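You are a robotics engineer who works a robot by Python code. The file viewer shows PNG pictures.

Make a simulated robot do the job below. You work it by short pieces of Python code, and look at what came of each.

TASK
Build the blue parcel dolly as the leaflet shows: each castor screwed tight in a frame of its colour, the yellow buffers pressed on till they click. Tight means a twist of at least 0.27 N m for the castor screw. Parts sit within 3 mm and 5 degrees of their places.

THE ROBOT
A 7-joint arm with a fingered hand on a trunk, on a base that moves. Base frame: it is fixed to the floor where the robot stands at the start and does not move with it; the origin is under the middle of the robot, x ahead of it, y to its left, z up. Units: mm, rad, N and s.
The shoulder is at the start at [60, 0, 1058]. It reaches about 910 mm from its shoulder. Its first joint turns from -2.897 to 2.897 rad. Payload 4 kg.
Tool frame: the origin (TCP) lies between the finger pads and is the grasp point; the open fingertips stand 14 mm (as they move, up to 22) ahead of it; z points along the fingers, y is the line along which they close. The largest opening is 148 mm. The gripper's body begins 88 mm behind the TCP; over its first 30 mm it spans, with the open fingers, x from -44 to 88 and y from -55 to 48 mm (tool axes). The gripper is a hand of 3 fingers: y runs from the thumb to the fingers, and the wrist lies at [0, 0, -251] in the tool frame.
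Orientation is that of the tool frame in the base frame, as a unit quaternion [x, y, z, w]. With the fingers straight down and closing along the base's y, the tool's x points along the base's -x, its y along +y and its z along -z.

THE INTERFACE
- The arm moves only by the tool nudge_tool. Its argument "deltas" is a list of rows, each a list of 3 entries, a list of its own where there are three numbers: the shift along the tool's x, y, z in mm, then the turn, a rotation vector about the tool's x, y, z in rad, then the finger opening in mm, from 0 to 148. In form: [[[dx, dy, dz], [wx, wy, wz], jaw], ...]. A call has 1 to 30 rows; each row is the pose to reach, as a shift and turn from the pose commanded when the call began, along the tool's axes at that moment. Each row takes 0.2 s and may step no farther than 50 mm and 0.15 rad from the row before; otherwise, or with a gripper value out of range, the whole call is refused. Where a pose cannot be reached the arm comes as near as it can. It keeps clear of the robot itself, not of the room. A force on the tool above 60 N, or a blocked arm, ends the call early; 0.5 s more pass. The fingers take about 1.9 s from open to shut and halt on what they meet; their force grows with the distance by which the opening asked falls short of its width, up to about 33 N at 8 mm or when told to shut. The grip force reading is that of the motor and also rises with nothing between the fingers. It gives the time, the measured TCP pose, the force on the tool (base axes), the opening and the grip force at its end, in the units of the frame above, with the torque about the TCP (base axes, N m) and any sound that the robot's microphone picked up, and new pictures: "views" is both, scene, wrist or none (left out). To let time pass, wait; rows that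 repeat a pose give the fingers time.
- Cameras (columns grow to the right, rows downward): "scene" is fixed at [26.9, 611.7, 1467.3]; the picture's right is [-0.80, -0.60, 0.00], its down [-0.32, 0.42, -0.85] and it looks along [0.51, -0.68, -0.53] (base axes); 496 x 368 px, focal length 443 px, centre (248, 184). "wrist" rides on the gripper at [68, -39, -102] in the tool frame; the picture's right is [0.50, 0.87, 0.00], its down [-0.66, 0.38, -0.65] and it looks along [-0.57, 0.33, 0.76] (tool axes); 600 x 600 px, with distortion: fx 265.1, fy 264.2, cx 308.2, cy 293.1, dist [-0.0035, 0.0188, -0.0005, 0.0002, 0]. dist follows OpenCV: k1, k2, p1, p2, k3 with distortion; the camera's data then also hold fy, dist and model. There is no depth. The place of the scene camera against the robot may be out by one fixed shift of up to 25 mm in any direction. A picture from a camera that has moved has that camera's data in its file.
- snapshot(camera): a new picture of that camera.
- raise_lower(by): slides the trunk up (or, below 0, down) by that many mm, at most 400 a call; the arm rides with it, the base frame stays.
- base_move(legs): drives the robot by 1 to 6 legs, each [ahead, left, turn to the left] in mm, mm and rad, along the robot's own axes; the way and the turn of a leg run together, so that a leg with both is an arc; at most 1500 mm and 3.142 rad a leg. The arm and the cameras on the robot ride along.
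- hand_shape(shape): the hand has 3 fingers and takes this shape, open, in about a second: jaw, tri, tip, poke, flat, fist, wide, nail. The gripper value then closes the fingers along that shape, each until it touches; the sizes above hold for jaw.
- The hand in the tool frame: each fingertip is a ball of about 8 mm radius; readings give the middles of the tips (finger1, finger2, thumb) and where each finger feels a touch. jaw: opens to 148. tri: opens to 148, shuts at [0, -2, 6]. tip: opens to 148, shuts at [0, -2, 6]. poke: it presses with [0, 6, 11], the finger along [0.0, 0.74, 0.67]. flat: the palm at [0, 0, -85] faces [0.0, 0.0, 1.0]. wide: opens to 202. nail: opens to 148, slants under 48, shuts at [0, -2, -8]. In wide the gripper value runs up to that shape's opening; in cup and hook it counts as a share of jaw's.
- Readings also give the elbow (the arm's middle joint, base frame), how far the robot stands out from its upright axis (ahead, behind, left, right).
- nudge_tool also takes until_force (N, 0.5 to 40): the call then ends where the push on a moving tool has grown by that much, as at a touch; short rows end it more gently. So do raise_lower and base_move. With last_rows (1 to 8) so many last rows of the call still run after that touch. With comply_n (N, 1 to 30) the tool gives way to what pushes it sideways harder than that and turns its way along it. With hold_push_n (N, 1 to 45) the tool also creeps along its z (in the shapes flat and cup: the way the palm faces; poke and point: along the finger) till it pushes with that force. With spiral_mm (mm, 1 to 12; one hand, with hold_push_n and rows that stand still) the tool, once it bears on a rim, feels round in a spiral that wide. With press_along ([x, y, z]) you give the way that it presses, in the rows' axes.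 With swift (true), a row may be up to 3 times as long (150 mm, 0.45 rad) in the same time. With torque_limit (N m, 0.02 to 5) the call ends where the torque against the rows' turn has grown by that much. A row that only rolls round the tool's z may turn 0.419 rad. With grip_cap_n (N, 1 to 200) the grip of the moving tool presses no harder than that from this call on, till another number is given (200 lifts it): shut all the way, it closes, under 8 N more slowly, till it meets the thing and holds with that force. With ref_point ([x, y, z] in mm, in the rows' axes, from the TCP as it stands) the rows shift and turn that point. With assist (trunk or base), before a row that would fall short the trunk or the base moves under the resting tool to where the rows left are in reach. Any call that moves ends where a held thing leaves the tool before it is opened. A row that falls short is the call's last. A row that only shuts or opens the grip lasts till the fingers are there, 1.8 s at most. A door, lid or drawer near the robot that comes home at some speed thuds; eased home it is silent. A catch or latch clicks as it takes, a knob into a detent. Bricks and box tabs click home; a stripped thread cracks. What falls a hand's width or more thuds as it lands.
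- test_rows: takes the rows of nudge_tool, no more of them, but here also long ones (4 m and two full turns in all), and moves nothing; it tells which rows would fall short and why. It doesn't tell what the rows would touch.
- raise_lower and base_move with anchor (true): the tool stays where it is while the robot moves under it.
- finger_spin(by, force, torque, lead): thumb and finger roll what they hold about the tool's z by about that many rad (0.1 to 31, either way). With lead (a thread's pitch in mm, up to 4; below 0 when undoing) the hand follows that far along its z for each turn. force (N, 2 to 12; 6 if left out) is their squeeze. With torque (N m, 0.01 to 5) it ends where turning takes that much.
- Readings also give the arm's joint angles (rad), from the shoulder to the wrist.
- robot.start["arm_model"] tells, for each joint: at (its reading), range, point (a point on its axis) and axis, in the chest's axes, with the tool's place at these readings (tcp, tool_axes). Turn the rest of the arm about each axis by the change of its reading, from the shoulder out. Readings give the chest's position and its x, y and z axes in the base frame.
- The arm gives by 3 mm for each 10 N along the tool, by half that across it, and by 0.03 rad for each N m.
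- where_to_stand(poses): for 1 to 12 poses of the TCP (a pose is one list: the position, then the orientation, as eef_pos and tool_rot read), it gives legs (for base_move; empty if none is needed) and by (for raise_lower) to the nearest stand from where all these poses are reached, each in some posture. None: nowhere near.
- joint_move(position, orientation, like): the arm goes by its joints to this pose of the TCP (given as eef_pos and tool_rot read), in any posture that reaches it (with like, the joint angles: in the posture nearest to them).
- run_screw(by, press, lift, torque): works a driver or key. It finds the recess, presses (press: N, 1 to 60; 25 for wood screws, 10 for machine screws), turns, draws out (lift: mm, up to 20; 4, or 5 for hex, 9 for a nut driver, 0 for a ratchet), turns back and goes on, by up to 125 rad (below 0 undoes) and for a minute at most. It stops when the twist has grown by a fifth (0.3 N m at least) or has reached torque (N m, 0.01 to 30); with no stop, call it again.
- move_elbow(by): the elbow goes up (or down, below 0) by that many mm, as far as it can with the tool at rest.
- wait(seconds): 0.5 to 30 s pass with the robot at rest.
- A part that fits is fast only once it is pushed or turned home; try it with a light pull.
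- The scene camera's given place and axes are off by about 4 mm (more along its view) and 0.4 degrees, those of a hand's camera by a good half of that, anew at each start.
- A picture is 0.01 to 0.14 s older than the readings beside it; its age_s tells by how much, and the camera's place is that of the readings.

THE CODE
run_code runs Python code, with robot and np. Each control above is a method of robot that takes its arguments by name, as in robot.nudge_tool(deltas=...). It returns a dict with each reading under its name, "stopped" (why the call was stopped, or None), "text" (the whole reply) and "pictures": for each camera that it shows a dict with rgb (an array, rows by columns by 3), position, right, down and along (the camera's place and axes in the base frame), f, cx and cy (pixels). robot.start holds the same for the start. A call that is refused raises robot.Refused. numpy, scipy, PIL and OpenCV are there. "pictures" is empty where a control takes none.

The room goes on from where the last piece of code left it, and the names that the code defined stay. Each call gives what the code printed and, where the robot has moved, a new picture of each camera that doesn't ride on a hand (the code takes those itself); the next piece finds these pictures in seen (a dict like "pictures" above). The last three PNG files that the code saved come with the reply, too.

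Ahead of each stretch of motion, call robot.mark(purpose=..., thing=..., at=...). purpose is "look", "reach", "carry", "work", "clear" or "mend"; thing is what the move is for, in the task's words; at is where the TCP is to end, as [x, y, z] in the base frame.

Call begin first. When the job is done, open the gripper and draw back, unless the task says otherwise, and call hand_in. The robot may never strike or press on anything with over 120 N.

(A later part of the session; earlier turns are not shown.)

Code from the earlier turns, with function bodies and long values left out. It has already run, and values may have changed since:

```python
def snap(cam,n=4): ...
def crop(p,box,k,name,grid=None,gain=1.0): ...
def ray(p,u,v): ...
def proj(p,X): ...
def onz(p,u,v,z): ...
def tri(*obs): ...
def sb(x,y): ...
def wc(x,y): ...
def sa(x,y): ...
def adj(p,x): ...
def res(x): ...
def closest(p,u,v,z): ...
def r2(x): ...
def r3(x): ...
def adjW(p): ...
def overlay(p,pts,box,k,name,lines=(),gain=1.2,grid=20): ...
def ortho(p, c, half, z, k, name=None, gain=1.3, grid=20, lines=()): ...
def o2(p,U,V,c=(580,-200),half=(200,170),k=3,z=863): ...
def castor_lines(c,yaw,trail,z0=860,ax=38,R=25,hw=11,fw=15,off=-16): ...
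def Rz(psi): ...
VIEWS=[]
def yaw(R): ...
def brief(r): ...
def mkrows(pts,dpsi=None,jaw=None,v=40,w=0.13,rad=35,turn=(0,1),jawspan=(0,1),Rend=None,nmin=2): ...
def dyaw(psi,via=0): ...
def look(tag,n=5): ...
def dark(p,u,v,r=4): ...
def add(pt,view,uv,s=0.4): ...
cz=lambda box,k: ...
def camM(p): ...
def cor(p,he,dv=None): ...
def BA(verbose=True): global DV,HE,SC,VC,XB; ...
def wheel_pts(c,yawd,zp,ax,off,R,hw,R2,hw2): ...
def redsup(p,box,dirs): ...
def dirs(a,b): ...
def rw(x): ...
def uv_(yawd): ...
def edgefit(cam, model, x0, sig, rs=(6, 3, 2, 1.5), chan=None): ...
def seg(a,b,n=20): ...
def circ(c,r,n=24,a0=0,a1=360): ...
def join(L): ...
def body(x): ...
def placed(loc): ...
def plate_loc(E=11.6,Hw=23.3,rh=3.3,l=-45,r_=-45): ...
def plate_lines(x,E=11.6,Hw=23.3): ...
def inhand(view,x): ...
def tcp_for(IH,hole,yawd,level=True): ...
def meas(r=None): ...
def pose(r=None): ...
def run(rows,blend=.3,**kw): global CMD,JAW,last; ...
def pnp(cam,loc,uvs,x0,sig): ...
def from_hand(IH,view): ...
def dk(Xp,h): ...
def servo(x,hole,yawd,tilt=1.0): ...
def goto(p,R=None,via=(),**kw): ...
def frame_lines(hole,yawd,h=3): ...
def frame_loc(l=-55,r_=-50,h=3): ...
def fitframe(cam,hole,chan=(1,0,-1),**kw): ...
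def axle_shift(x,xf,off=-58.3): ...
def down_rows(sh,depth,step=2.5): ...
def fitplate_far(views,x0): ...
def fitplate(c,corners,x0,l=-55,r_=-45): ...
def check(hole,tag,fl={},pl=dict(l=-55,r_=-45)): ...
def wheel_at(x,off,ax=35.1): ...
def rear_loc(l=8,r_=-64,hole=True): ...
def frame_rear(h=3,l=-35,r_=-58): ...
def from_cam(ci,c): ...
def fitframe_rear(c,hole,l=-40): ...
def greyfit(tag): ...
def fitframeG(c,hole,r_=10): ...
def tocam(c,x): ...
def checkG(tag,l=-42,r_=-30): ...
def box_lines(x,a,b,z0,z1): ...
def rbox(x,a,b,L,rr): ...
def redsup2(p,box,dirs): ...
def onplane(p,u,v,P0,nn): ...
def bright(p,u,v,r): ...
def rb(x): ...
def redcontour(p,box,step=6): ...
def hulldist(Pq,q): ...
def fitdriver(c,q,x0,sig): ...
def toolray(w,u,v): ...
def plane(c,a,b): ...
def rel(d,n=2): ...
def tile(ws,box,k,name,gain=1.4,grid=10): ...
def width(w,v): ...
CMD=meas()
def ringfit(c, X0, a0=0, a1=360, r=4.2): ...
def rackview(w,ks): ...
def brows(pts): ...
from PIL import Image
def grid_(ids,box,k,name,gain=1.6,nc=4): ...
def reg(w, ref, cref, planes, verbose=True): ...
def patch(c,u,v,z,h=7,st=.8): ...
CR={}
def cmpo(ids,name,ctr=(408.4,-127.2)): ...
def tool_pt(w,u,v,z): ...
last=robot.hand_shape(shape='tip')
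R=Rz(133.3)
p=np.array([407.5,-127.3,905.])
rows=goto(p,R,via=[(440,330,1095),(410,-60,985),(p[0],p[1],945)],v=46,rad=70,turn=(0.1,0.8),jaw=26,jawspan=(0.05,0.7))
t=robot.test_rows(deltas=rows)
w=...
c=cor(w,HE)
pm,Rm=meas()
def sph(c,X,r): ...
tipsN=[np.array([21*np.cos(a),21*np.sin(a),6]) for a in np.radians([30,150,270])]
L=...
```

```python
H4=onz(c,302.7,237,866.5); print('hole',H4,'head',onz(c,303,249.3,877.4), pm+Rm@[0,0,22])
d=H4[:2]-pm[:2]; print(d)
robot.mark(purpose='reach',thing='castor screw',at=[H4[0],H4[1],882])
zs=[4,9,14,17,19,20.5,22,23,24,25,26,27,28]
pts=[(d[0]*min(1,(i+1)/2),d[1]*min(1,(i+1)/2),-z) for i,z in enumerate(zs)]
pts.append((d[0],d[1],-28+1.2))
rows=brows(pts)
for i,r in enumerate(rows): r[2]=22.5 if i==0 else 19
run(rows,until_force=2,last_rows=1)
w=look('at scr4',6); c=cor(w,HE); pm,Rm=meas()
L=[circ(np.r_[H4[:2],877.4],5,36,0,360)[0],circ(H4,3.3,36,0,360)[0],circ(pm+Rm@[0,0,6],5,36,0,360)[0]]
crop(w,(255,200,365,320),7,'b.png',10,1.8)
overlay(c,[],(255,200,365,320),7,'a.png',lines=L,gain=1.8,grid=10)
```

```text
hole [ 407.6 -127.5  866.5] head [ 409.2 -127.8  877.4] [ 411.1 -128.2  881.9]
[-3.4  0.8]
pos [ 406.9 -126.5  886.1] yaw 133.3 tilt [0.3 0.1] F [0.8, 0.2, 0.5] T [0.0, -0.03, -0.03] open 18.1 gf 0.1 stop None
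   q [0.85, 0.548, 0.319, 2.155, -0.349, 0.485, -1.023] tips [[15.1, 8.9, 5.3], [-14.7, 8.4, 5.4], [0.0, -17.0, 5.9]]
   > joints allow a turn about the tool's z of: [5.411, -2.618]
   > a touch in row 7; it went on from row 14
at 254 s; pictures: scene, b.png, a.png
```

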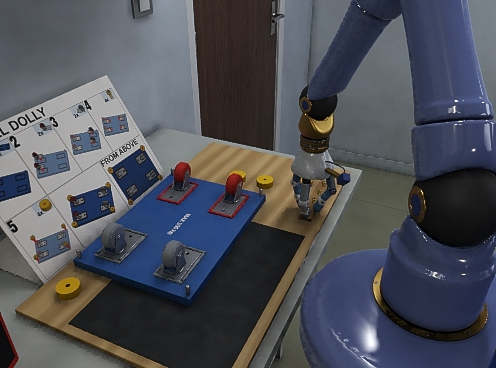

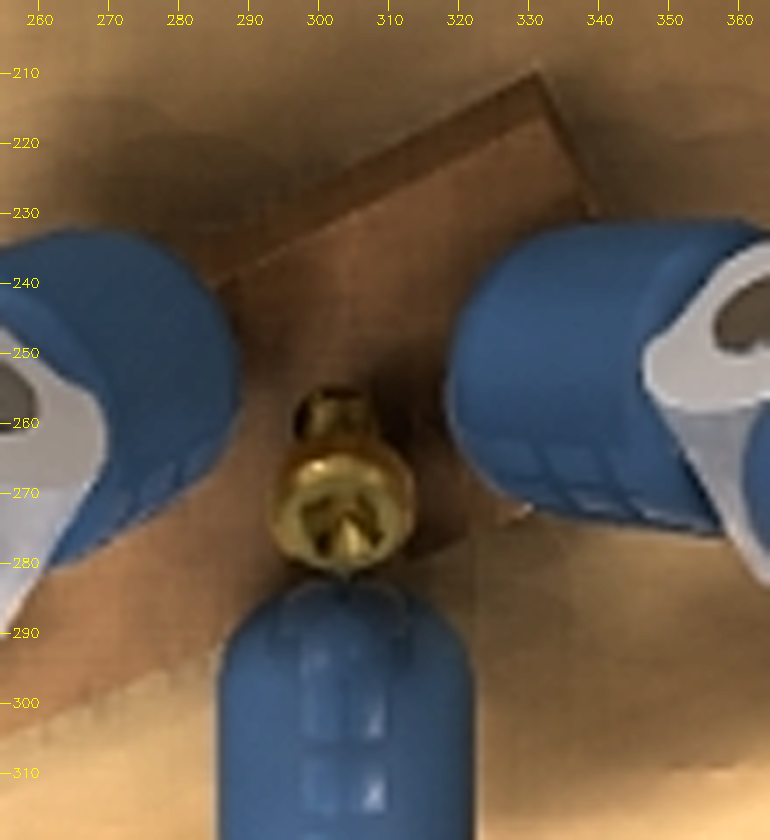

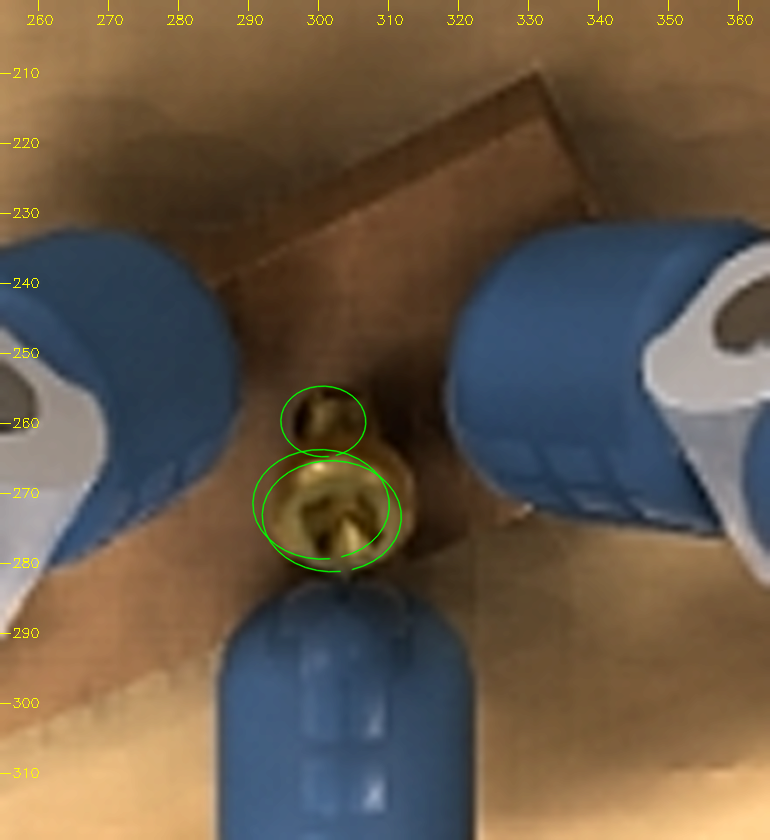

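```python
robot.mark(purpose='reach',thing='castor screw',at=pm.tolist())
run([[[0,0,0],[0,0,0],0]]*2,grip_cap_n=6)
w=look('scr4 gripped',6); c=cor(w,HE); pm,Rm=meas()
L=[circ(pm+Rm@[0,0,8.7],5,36,0,360)[0],circ(pm+Rm@[0,0,19.6],2.5,36,0,360)[0]]
crop(w,(270,230,340,310),10,'b.png',10,1.8)
overlay(c,[],(270,230,340,310),10,'a.png',lines=L,gain=1.8,grid=10)
```

```text
dev [ 0.   0.  -0.1] [0.2 0.1 0. ]
pos [ 406.9 -126.5  886. ] yaw 133.3 tilt [0.2 0.3] F [-0.6, 0.4, -1.0] T [0.03, -0.01, -0.01] open 7.2 gf 5.6 stop None
   q [0.85, 0.548, 0.319, 2.155, -0.349, 0.485, -1.023] tips [[9.3, 5.6, 5.9], [-11.4, 6.1, 6.2], [-0.2, -8.3, 4.7]]
   > mean force: [-0.25, -0.07, 0.32]
   > touch: [[4.0, 4.4, 6.3], [-6.0, 3.7, 5.6], [-1.1, -4.2, 5.7]]
   > joints allow a turn about the tool's z of: [5.411, -2.618]
at 255 s; pictures: scene, b.png, a.png
```

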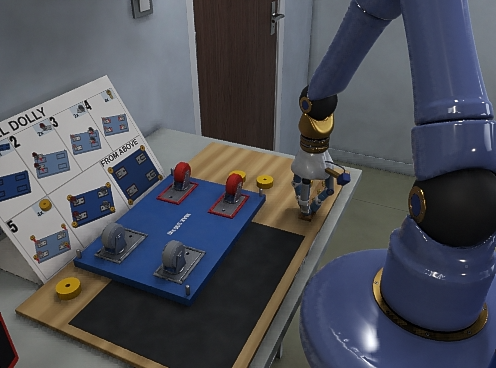

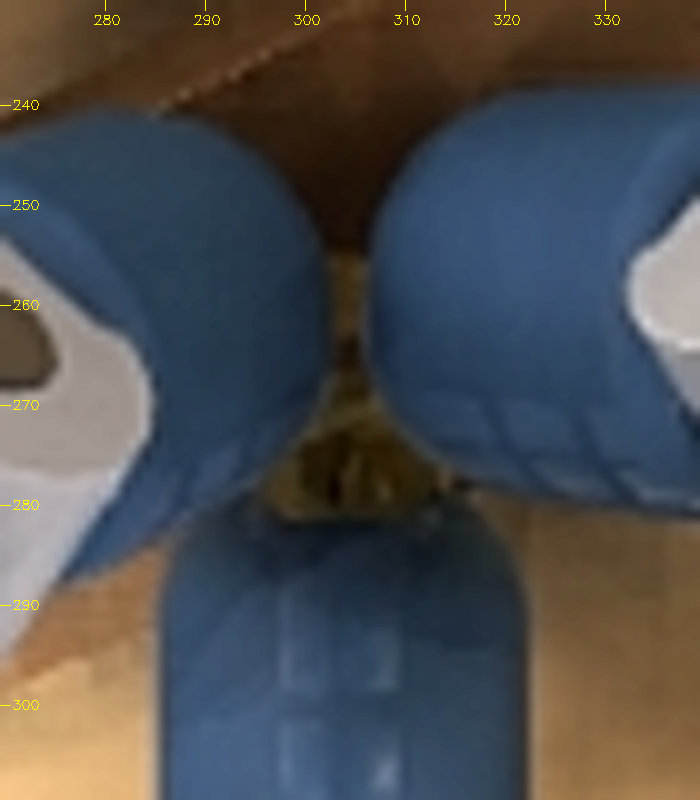

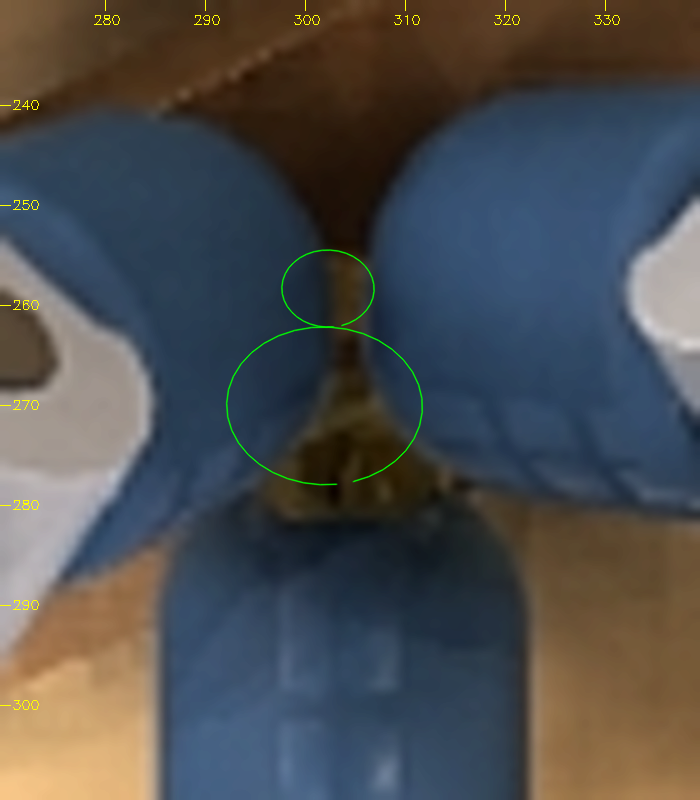

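```python
Hh=onz(c,302,259.5,866.5); print('hole in tool',Rm.T@(Hh-pm))
robot.mark(purpose='carry',thing='castor screw',at=[407,-127,915])
ty=CMD[1]@np.array([.4,-.9,0])
run(brows([tuple(ty*k+[0,0,z]) for k,z in [(.7,1),(1,4),(1,9),(1,17),(1,28)]]))
w=look('scr4 lifted',8); c=cor(w,HE); pm,Rm=meas()
crop(w,(270,215,340,305),10,'b.png',10,2.2)
s=snap('scene',10); crop(s,(280,160,340,225),13,'s.png',10,1.6)
```

```text
hole in tool [-0.6  0.2 19.5]
dev [-0.8  0.5 -0.6] [0.1 0.  0. ]
pos [ 405.2 -126.3  913.5] yaw 133.3 tilt [0.2 0.3] F [0.6, -0.2, 0.5] T [0.04, 0.02, 0.02] open 6.6 gf 6.0 stop None
   q [0.89, 0.478, 0.361, 2.155, -0.305, 0.553, -1.063] tips [[9.3, 6.4, 5.3], [-11.4, 6.1, 6.2], [-0.5, -9.8, 5.8]]
   > touch: [[3.5, 4.1, 5.6], [-6.2, 4.3, 5.4], [-0.4, -4.1, 6.0]]
   > joints allow a turn about the tool's z of: [5.411, -2.618]
at 257 s; pictures: scene, b.png, s.png
```

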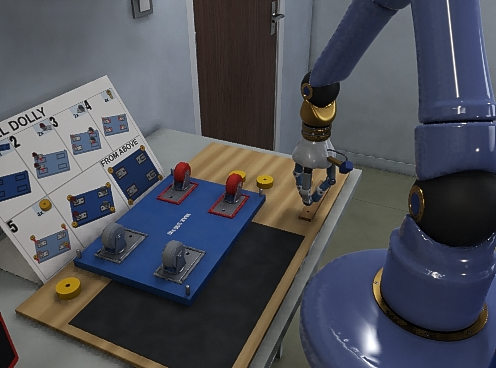

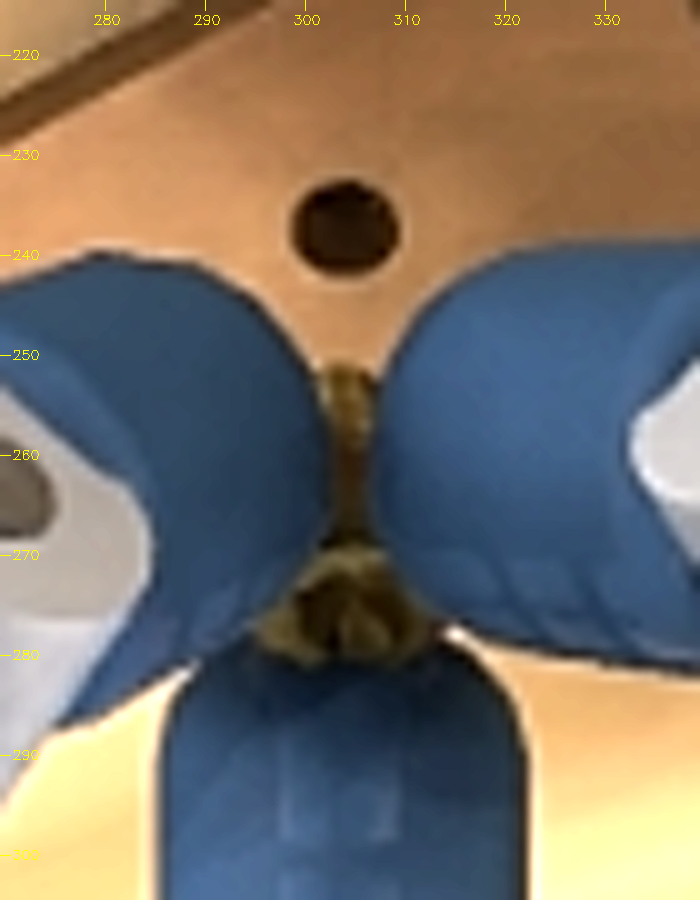

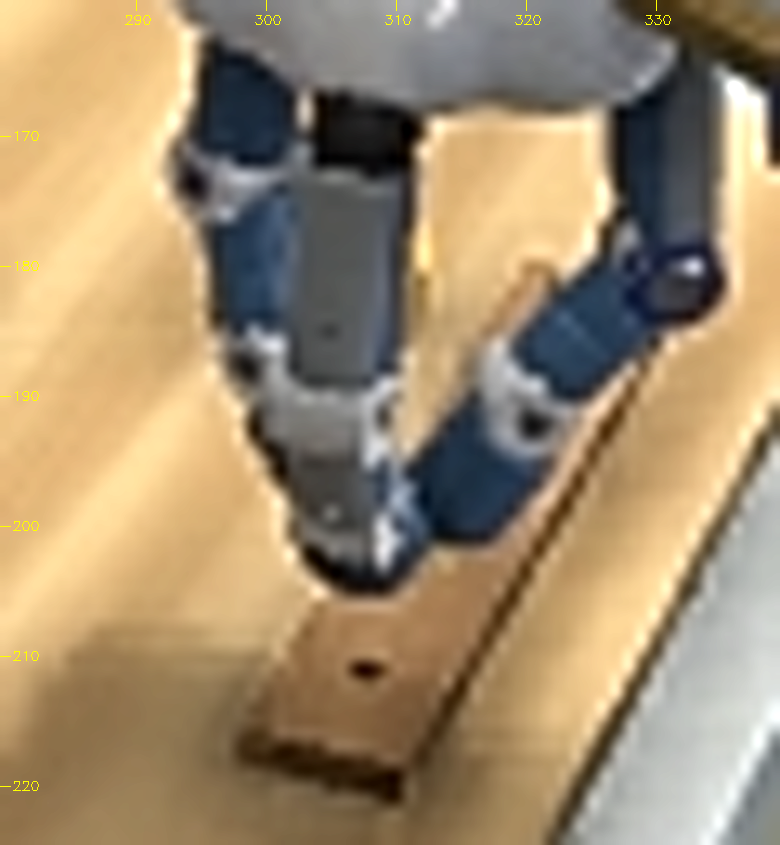

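```python
for z in (3,4.5,6,8): print('head',z,tool_pt(w,304,276.7,z))
for z in (19,21,23,25,27): print('tip near edge',z,tool_pt(w,303.8,250.7,z)-2.3*np.array([.866,-.5,0]))
hv=dark(w,304,237.3,7); print(hv)
c69=cor(VIEWS[-4],HE); print([v['tag'] for v in VIEWS[-5:]])
print(tri((c,304,237.3),(CR[58],*proj(CR[58],[408.5,-127.2,866.5])[0])), onz(c,304,237.3,866.5))
print([(i,v['tag']) for i,v in enumerate(VIEWS)][:38])
s0=snap('scene',10)
crop(s0,(150,155,270,225),10,'s.png',10,1.4)
```

```text
head 3 [ 0.2 -0.3  3. ]
head 4.5 [-0.9  0.3  4.5]
head 6 [-1.9  0.8  6. ]
head 8 [-3.2  1.6  8. ]
tip near edge 19 [ 2.5 -1.9 19. ]
tip near edge 21 [ 1.4 -1.3 21. ]
tip near edge 23 [ 0.3 -0.7 23. ]
tip near edge 25 [-0.8 -0.1 25. ]
tip near edge 27 [-1.9  0.5 27. ]
(304.06390605686033, 237.38022249690977)
['driver released', 'over scr4 tip', 'at scr4', 'scr4 gripped', 'scr4 lifted']
(array([ 409.1, -127.1,  864.9]), [0.1, 0.1]) [ 408.2 -126.8  866.5]
[(0, 'redA pre'), (1, 'redA at'), (2, 'redA held'), (3, 'redA held'), (4, 'redA hover'), (5, 'redA hover again'), (6, 'redA level'), (7, 'redA down'), (8, 'redA free'), (9, 'redB pre'), (10, 'redB held'), (11, 'redB hover'), (12, 'redB level'), (13, 'redB down'), (14, 'redB free'), (15, 'greyB pre'), (16, 'greyB at'), (17, 'greyB held'), (18, 'greyB hover'), (19, 'greyB level'), (20, 'greyB down'), (21, 'greyB pressed'), (22, 'greyB free'), (23, 'greyB free'), (24, 'greyB shifted'), (25, 'greyB free2'), (26, 'greyA pre'), (27, 'greyA at'), (28, 'greyA held'), (29, 'greyA hover'), (30, 'greyA level'), (31, 'greyA down'), (32, 'greyA free'), (33, 'drivers'), (34, 'drivers'), (35, 'drivers after base'), (36, 'driver pre'), (37, 'driver around')]
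at 257 s; pictures: s.png
```

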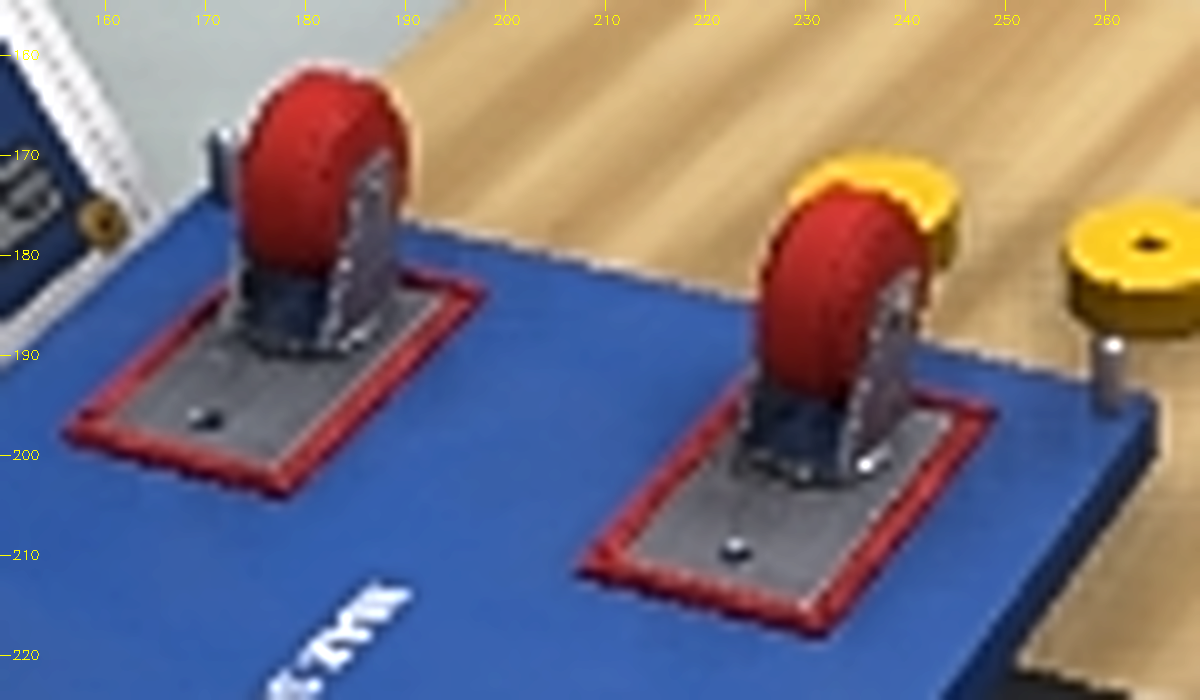

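```python
HOLES={'Rn':np.array([552,0.5,883]),'Rf':np.array([683.5,32,883]),'Gf':np.array([646,187,883]),'Gn':np.array([514.7,154.3,883])}
ST=np.array([-0.85,0.1,25.]); R=Rz(133.3)
p=HOLES['Rn']+[0,0,18]-R@ST; print(p)
robot.mark(purpose='carry',thing='castor screw to the near red castor',at=p.tolist())
rows=goto(p,R,via=[(420,-90,965),(p[0]-12,p[1]+22,968),(p[0]-2,p[1]+5,945)],v=32,rad=45)
t=robot.test_rows(deltas=rows); print(len(rows),t['text'])
run(rows)
w=look('Rn hover',8); c=cor(w,HE); pm,Rm=meas()
Image.fromarray(w['rgb']).resize((900,900),Image.LANCZOS).save('w.png')
tipb=pm+Rm@ST
overlay(c,[],(270,205,340,295),10,'a.png',lines=[circ(np.r_[tipb[:2],883],2.5,36,0,360)[0]],gain=2,grid=10)
```

```text
[551.3   1.1 926. ]
11 every row is in reach
fingertips at the last pose, as now bent (base frame): [[550.0, 13.0, 920.0], [564.0, -2.0, 920.0], [545.0, -5.0, 920.0]]
dev [ 0.7  1.9 -1.1] [-0.1  0.2  0. ]
pos [552.    3.  924.9] yaw 133.3 tilt [-0.2 -0.1] F [-1.3, 0.5, 0.0] T [0.0, -0.02, 0.01] open 7.2 gf 3.9 stop None
   q [0.457, 0.649, 0.386, 1.792, -0.333, 0.766, -0.658] tips [[9.6, 6.3, 5.8], [-9.8, 6.3, 5.8], [-0.5, -9.8, 5.8]]
   > touch: [[4.0, 3.6, 6.3], [-5.0, 4.3, 5.8], [-1.1, -4.0, 6.2]]
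   > joints allow a turn about the tool's z of: [4.712, -2.967]
at 260 s; pictures: scene, w.png, a.png
```

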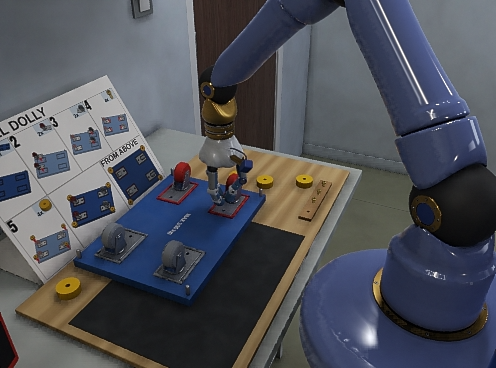

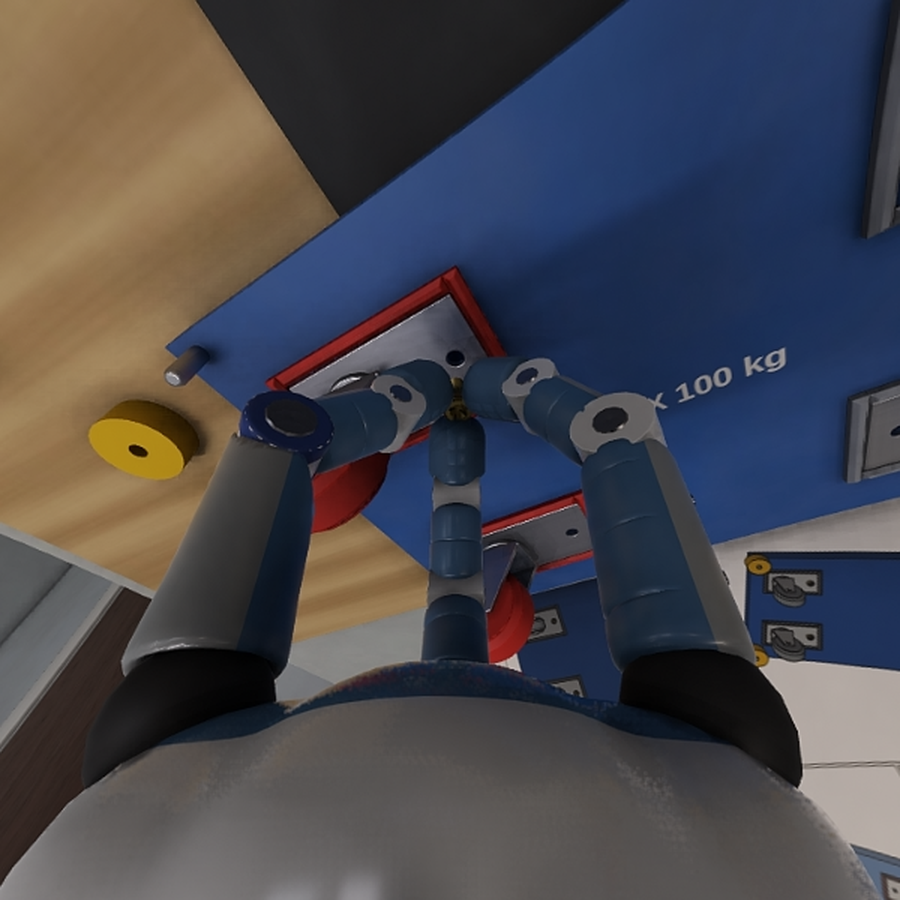

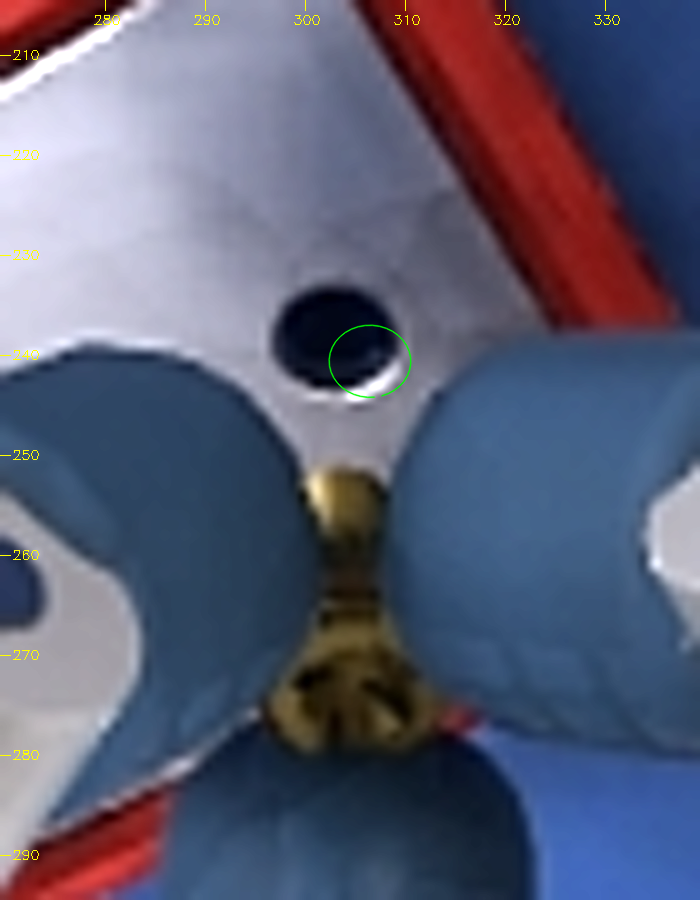

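```python
def stip(w,u,v,z=23): return tool_pt(w,u,v,z)-2.3*np.array([.866,-.5,0])
ST=stip(w,304,251.1); Hh=onz(c,303.2,238.9,883); d=Hh-(pm+Rm@ST); print(ST,Hh,d)
robot.mark(purpose='carry',thing='castor screw into the near red castor',at=[pm[0]+d[0],pm[1]+d[1],901])
zs=[3,8,12,15,17,18.5,20,21.5,23,24.5,26,27.5,29]
pts=[(d[0]*min(1,(i+1)/2),d[1]*min(1,(i+1)/2),-z) for i,z in enumerate(zs)]
run(brows(pts),until_force=2.2)
w=look('Rn in',8); c=cor(w,HE); pm,Rm=meas()
overlay(c,[],(270,215,340,295),10,'a.png',lines=[circ(Hh,3.7,36,0,360)[0]],gain=2.2,grid=10)
crop(w,(270,215,340,295),10,'b.png',10,2.5)
```

```text
[ 0.1 -0.5 23. ] [550.8   0.9 883. ] [ -0.7  -1.9 -18.9]
pos [551.5   0.6 907.9] yaw 133.3 tilt [0. 0.] F [-0.2, -0.3, 2.4] T [0.01, 0.0, 0.02] open 7.2 gf 5.1 stop stopped in row 8: the force on the tool changed by as much as was asked; the commanded pose now lies on the row's line, as far along as the tool got
   q [0.449, 0.681, 0.368, 1.798, -0.349, 0.726, -0.649] tips [[8.9, 6.5, 6.0], [-9.8, 6.3, 5.8], [-0.5, -9.8, 5.8]]
   > touch: [[3.8, 3.8, 6.4], [-5.3, 3.0, 4.8], [-0.8, -4.9, 5.1]]
   > joints allow a turn about the tool's z of: [4.712, -2.967]
   > stopped in row 8: the force on the tool changed by as much as was asked; the commanded pose now lies on the row's line, as far along as the tool got
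at 262 s; pictures: scene, a.png, b.png
```

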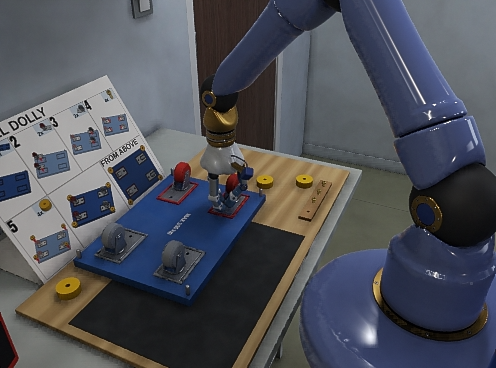

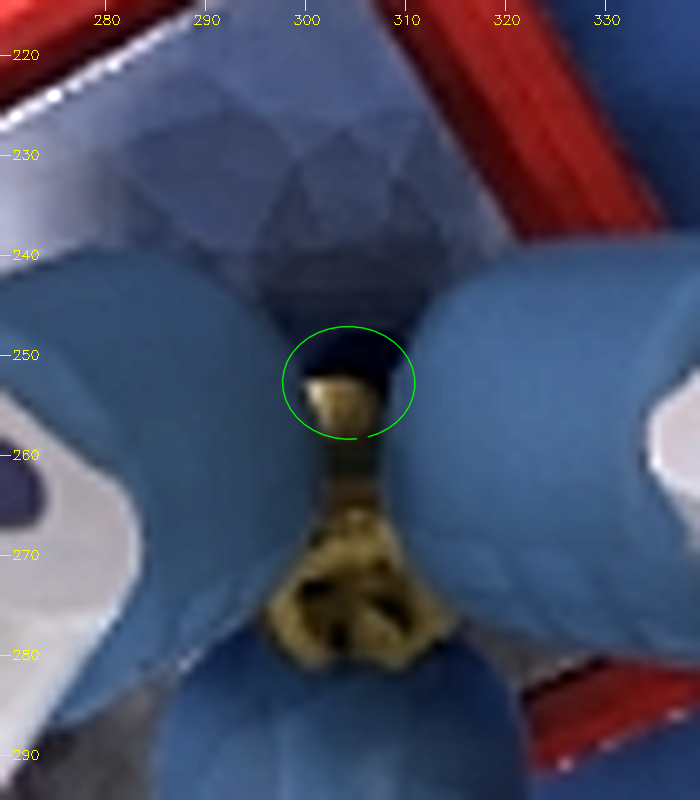

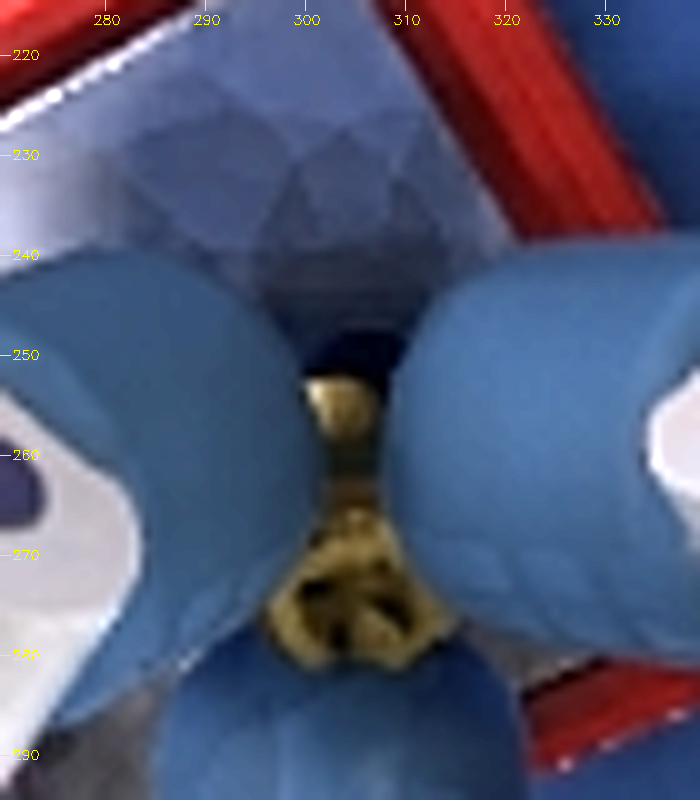

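```python
RT=np.array([.5,.866,0]); NR=np.array([.866,-.5,0])   # picture right / toward the camera, in tool axes
d=Rm@(1.45*RT+1.7*NR)
robot.mark(purpose='mend',thing='castor screw into the near red castor',at=[pm[0]+d[0],pm[1]+d[1],903])
pts=[(d[0]*.3,d[1]*.3,2.5),(d[0],d[1],2.5),(d[0],d[1],1.5)]+[(d[0],d[1],-z) for z in (0,1.5,3,4.5,6,7.5,9,10.5)]
run(brows(pts),until_force=2.5)
w=look('Rn in2',8); c=cor(w,HE); pm,Rm=meas()
crop(w,(270,215,340,295),10,'b.png',10,2.5)
```

```text
pos [549.8   2.7 899.6] yaw 133.3 tilt [0. 0.] F [-1.2, -0.4, 1.2] T [-0.02, -0.01, -0.01] open 6.4 gf 6.1 stop stopped in row 11: the force on the tool changed by as much as was asked; the commanded pose now lies on the row's line, as far along as the tool got
   q [0.44, 0.693, 0.361, 1.805, -0.354, 0.707, -0.641] tips [[8.9, 6.5, 6.0], [-10.1, 7.4, 4.8], [-0.5, -9.8, 5.8]]
   > touch: [[4.9, 3.2, 8.3], [-6.2, 4.1, 6.3], [-0.8, -3.8, 5.9]]
   > joints allow a turn about the tool's z of: [4.712, -2.967]
   > stopped in row 11: the force on the tool changed by as much as was asked; the commanded pose now lies on the row's line, as far along as the tool got
at 265 s; pictures: scene, b.png
```

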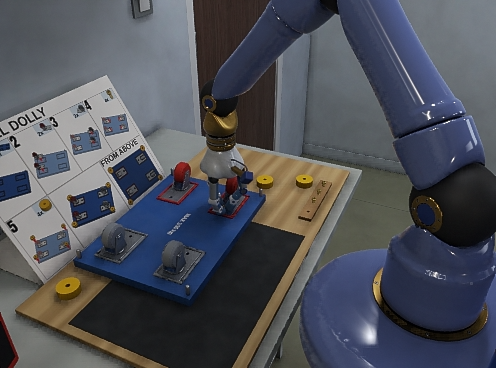

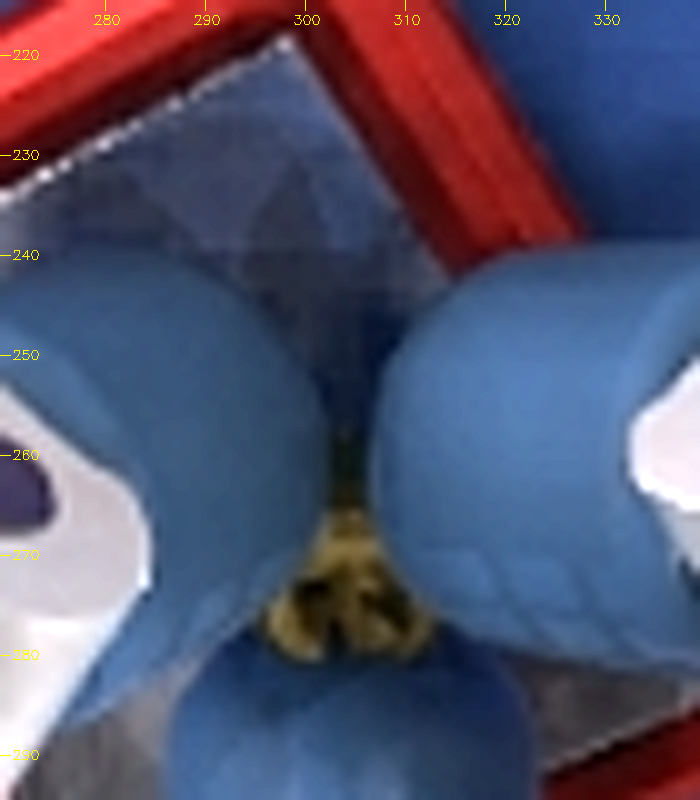

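```python
robot.mark(purpose='clear',thing='castor screw',at=[pm[0],pm[1],925])
rows=brows([(0,0,0),(0,0,1),(0,0,7),(0,0,17),(0,0,25)])
for r,j in zip(rows,[16,22,24,24,24]): r[2]=j
run(rows)
w=look('Rn free',8); c=cor(w,HE); pm,Rm=meas()
crop(w,(265,205,345,295),10,'b.png',10,1.8)
s=snap('scene',10); crop(s,(195,165,265,225),13,'s.png',10,1.4)
```

```text
dev [ 0.3 -1.1  0.8] [-0.  -0.1  0. ]
pos [550.1   1.6 925.4] yaw 133.3 tilt [ 0.1 -0. ] F [0.1, -0.7, 0.7] T [-0.02, -0.02, 0.01] open 25.4 gf 0.0 stop None
   q [0.454, 0.642, 0.382, 1.799, -0.33, 0.761, -0.66] tips [[17.6, 9.2, 6.1], [-16.5, 9.2, 5.7], [0.3, -19.7, 6.6]]
   > joints allow a turn about the tool's z of: [4.712, -2.967]
at 267 s; pictures: scene, b.png, s.png
```

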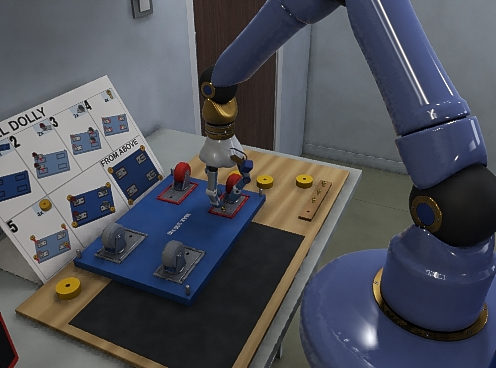

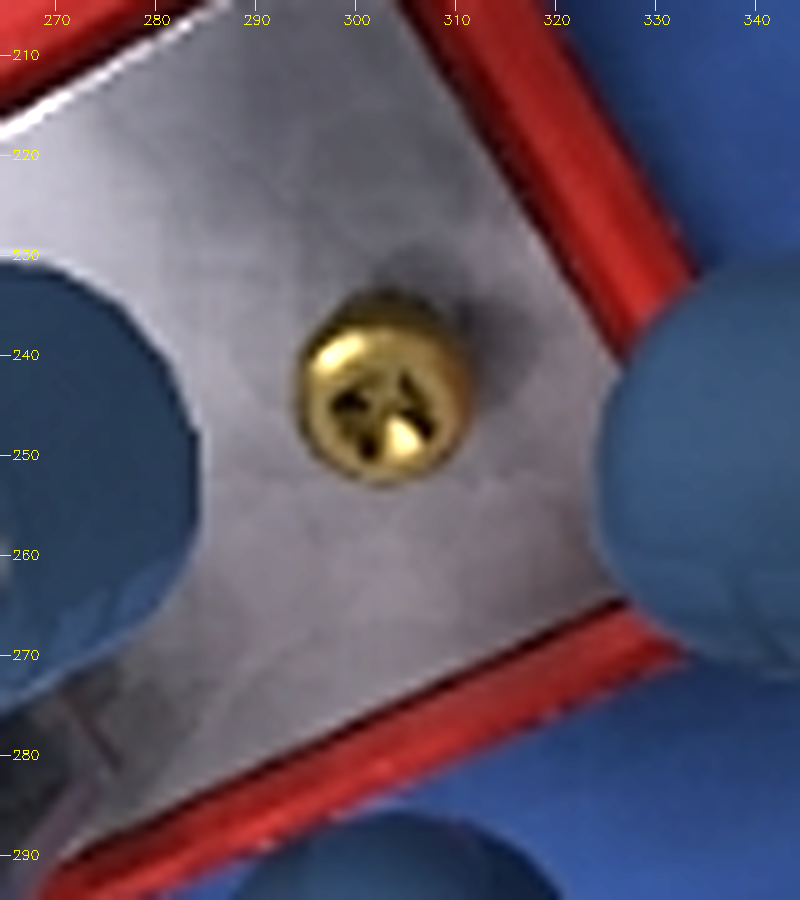

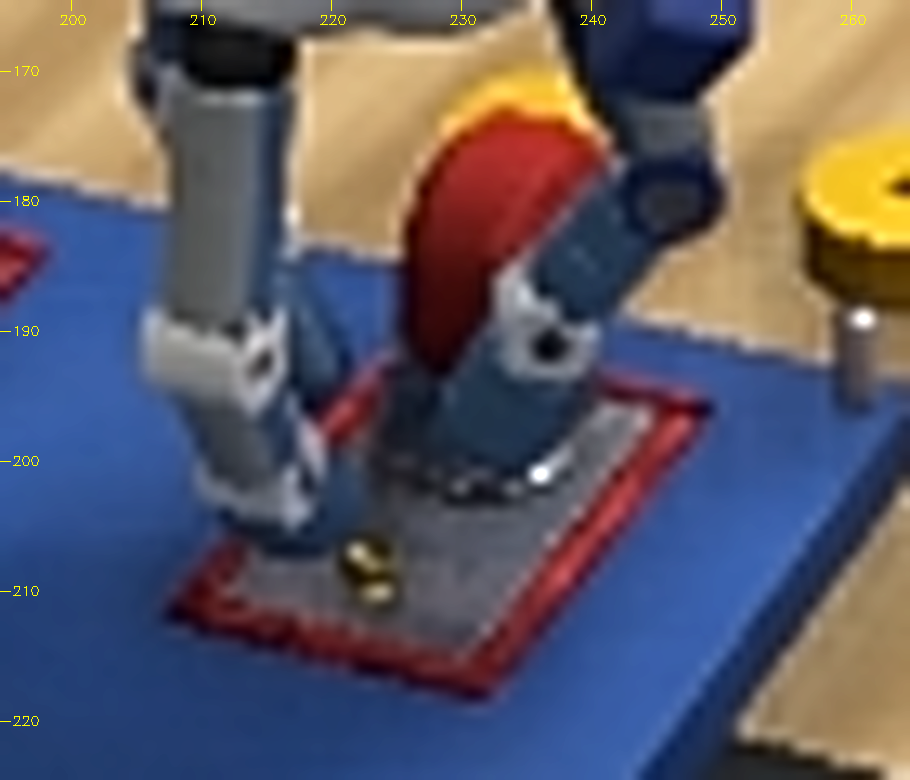

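```python
WF={'Rn':w}
SCR={'scr3':np.array([416.2,-167]),'scr2':np.array([424.7,-206.3]),'scr1':np.array([433.2,-245.7])}
GC=np.array([-.5,.8,0]); R=Rz(133.3)
p=np.r_[SCR['scr3'],905]-R@GC
robot.mark(purpose='reach',thing='castor screw',at=[p[0],p[1],885.5])
rows=goto(p,R,via=[(540,8,962),(470,-40,962),(p[0],p[1],935)],v=36,rad=45,jaw=22)
print(len(rows)); run(rows)
w=look('over scr3',6); c=cor(w,HE); pm,Rm=meas()
def showscr(c,k,name='a.png'):
    overlay(c,[],(270,215,340,295),10,name,lines=[circ(np.r_[SCR[k],880],5,36,0,360)[0],circ(np.r_[SCR[k],866.5],3.3,36,0,360)[0]],gain=1.8,grid=10)
showscr(c,'scr3')
```

```text
11
dev [ 0.2 -1.2  0.9] [0.  0.1 0. ]
pos [ 415.5 -168.4  905.9] yaw 133.3 tilt [-0.1  0. ] F [-1.0, -0.5, -0.1] T [0.02, -0.01, 0.0] open 20.9 gf 0.0 stop None
   q [0.916, 0.557, 0.319, 2.033, -0.298, 0.597, -1.15] tips [[15.4, 9.0, 6.2], [-16.1, 10.0, 6.4], [-0.4, -18.9, 5.8]]
   > joints allow a turn about the tool's z of: [5.411, -2.443]
at 269 s; pictures: scene, a.png
```

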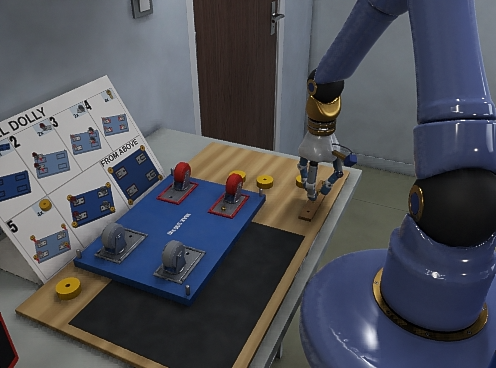

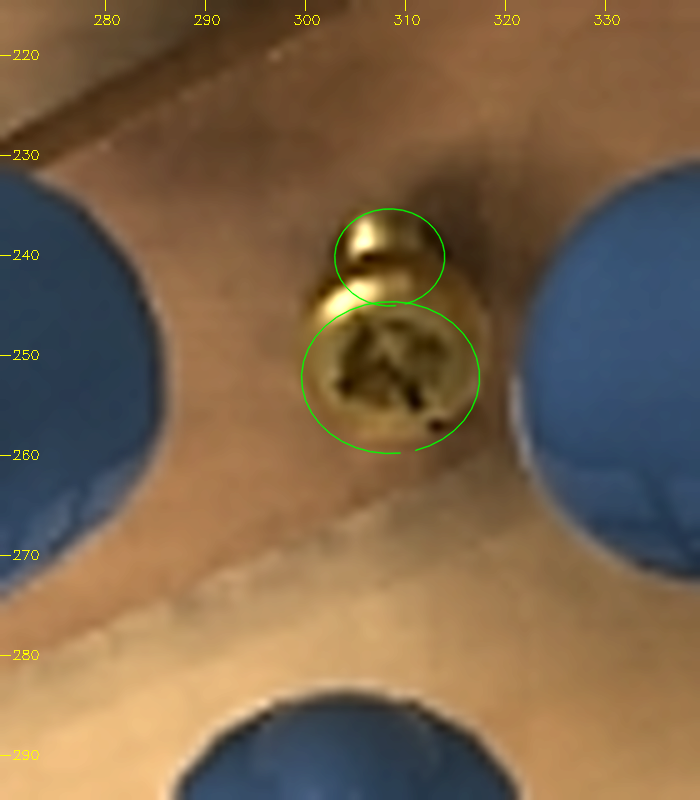

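```python
def pick(u,v,zg=885.7):
    c=cor(w,HE); pm,Rm=meas()
    X=onz(c,u,v,879.5); d=X-(pm+Rm@(GC+[0,0,pm[2]-879.5])); dz=zg-(pm[2]+CMD[0][2])/2; print('head',X,'d',d,dz)
    robot.mark(purpose='reach',thing='castor screw',at=[pm[0]+d[0],pm[1]+d[1],zg])
    rows=brows([(d[0]*a,d[1]*a,dz*b) for a,b in [(.6,.2),(1,.55),(1,.85),(1,1)]])
    run(rows)
    w1=look('at screw',3)
    run([[[0,0,0],[0,0,0],0]]*2,grip_cap_n=6)
    w2=look('gripped',3)
    return w1,w2
w1,w2=pick(308.8,251)
tile([w1,w2],(275,230,335,300),10,'a.png',2.0)
```

```text
head [ 415.6 -166.7  879.5] d [-0.7  1.5  0. ] -19.88499999999999
dev [-0.  -0.5  0.4] [-0. -0.  0.]
pos [ 414.6 -166.5  885.8] yaw 133.3 tilt [0. 0.] F [0.2, 0.9, -0.7] T [0.0, 0.05, 0.0] open 20.9 gf 0.1 stop None
   q [0.892, 0.599, 0.295, 2.042, -0.323, 0.545, -1.126] tips [[15.4, 9.0, 6.2], [-16.1, 10.0, 6.4], [-0.4, -18.9, 5.8]]
   > joints allow a turn about the tool's z of: [5.411, -2.618]
dev [-0.  -0.3  0.5] [-0.  -0.   0.3]
pos [ 414.6 -166.5  886. ] yaw 133.6 tilt [0. 0.] F [-0.7, 1.2, -0.7] T [0.03, -0.03, -0.01] open 4.4 gf 5.8 stop None
   q [0.892, 0.599, 0.295, 2.042, -0.323, 0.543, -1.126] tips [[10.0, 6.1, 6.1], [-9.7, 5.4, 6.0], [-0.5, -9.6, 5.6]]
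   > mean force: [-0.16, -0.01, 0.32]
   > touch: [[4.9, 3.4, 7.4], [-5.6, 4.2, 6.9], [0.6, -3.9, 6.5]]
   > joints allow a turn about the tool's z of: [5.411, -2.618]
at 272 s; pictures: scene, a.png
```

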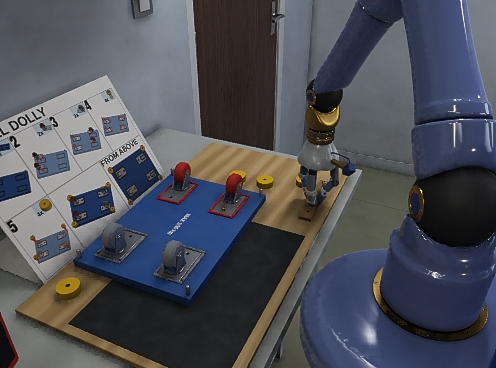

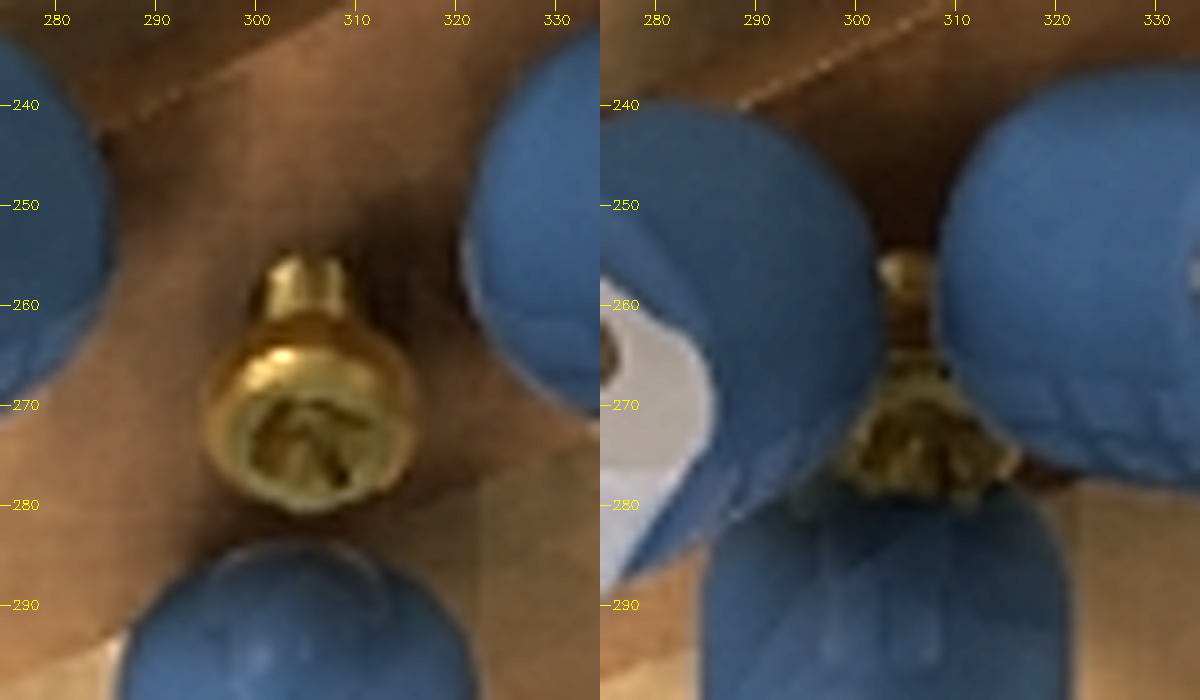

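```python
def carry(k,psi,via,name):
    global w,c,pm,Rm
    R=Rz(psi); pm,Rm=meas(); p=HOLES[k]+[0,0,15]-R@np.array([-.8,1,26])
    robot.mark(purpose='carry',thing='castor screw to the '+name,at=p.tolist())
    run(brows([(0,0,3),(0,0,9),(0,0,18)]))
    rows=goto(p,R,via=[(pm[0],pm[1],930)]+via+[(p[0],p[1],945)],v=40,rad=50,turn=(.15,.8))
    t=robot.test_rows(deltas=rows); print(len(rows),t['text']); assert t['text'].startswith('every')
    run(rows)
    w=look(k+' hover',8); c=cor(w,HE); pm,Rm=meas()
    crop(w,(270,215,340,295),11,'a.png',10,2)
    Image.fromarray(w['rgb']).save('w.png')
carry('Rf',133.3,[(480,0,972),(672,52,972)],'far red castor')
```

```text
dev [ 0.6 -0.2 -0.3] [-0.1 -0.1  0.2]
pos [ 415.2 -166.5  903.4] yaw 133.6 tilt [ 0.1 -0. ] F [-1.3, 0.2, -0.4] T [0.02, 0.0, 0.0] open 4.5 gf 6.1 stop None
   q [0.908, 0.559, 0.314, 2.04, -0.302, 0.585, -1.141] tips [[10.0, 6.1, 6.1], [-9.7, 5.4, 6.0], [-0.5, -9.6, 5.6]]
   > touch: [[5.0, 3.7, 6.9], [-5.1, 4.2, 7.1], [-1.4, -3.5, 6.0]]
   > joints allow a turn about the tool's z of: [5.411, -2.618]
15 every row is in reach
fingertips at the last pose, as now bent (base frame): [[680.0, 43.0, 918.0], [694.0, 29.0, 918.0], [676.0, 26.0, 918.0]]
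dev [ 0.1 -0.3 -0.5] [-0.1  0.   0.3]
pos [682.3  31.6 923.5] yaw 133.6 tilt [-0.  -0.1] F [0.1, 0.2, -0.7] T [0.0, -0.03, -0.02] open 6.6 gf 6.4 stop None
   q [0.265, 0.979, 0.361, 1.141, -0.34, 1.077, -0.649] tips [[9.4, 5.0, 5.2], [-9.3, 6.2, 4.4], [-0.5, -9.6, 5.6]]
   > touch: [[4.4, 4.0, 5.6], [-6.4, 3.0, 6.2], [-0.5, -3.6, 6.0]]
   > joints allow a turn about the tool's z of: [4.189, -2.618]
at 276 s; pictures: scene, a.png, w.png
```

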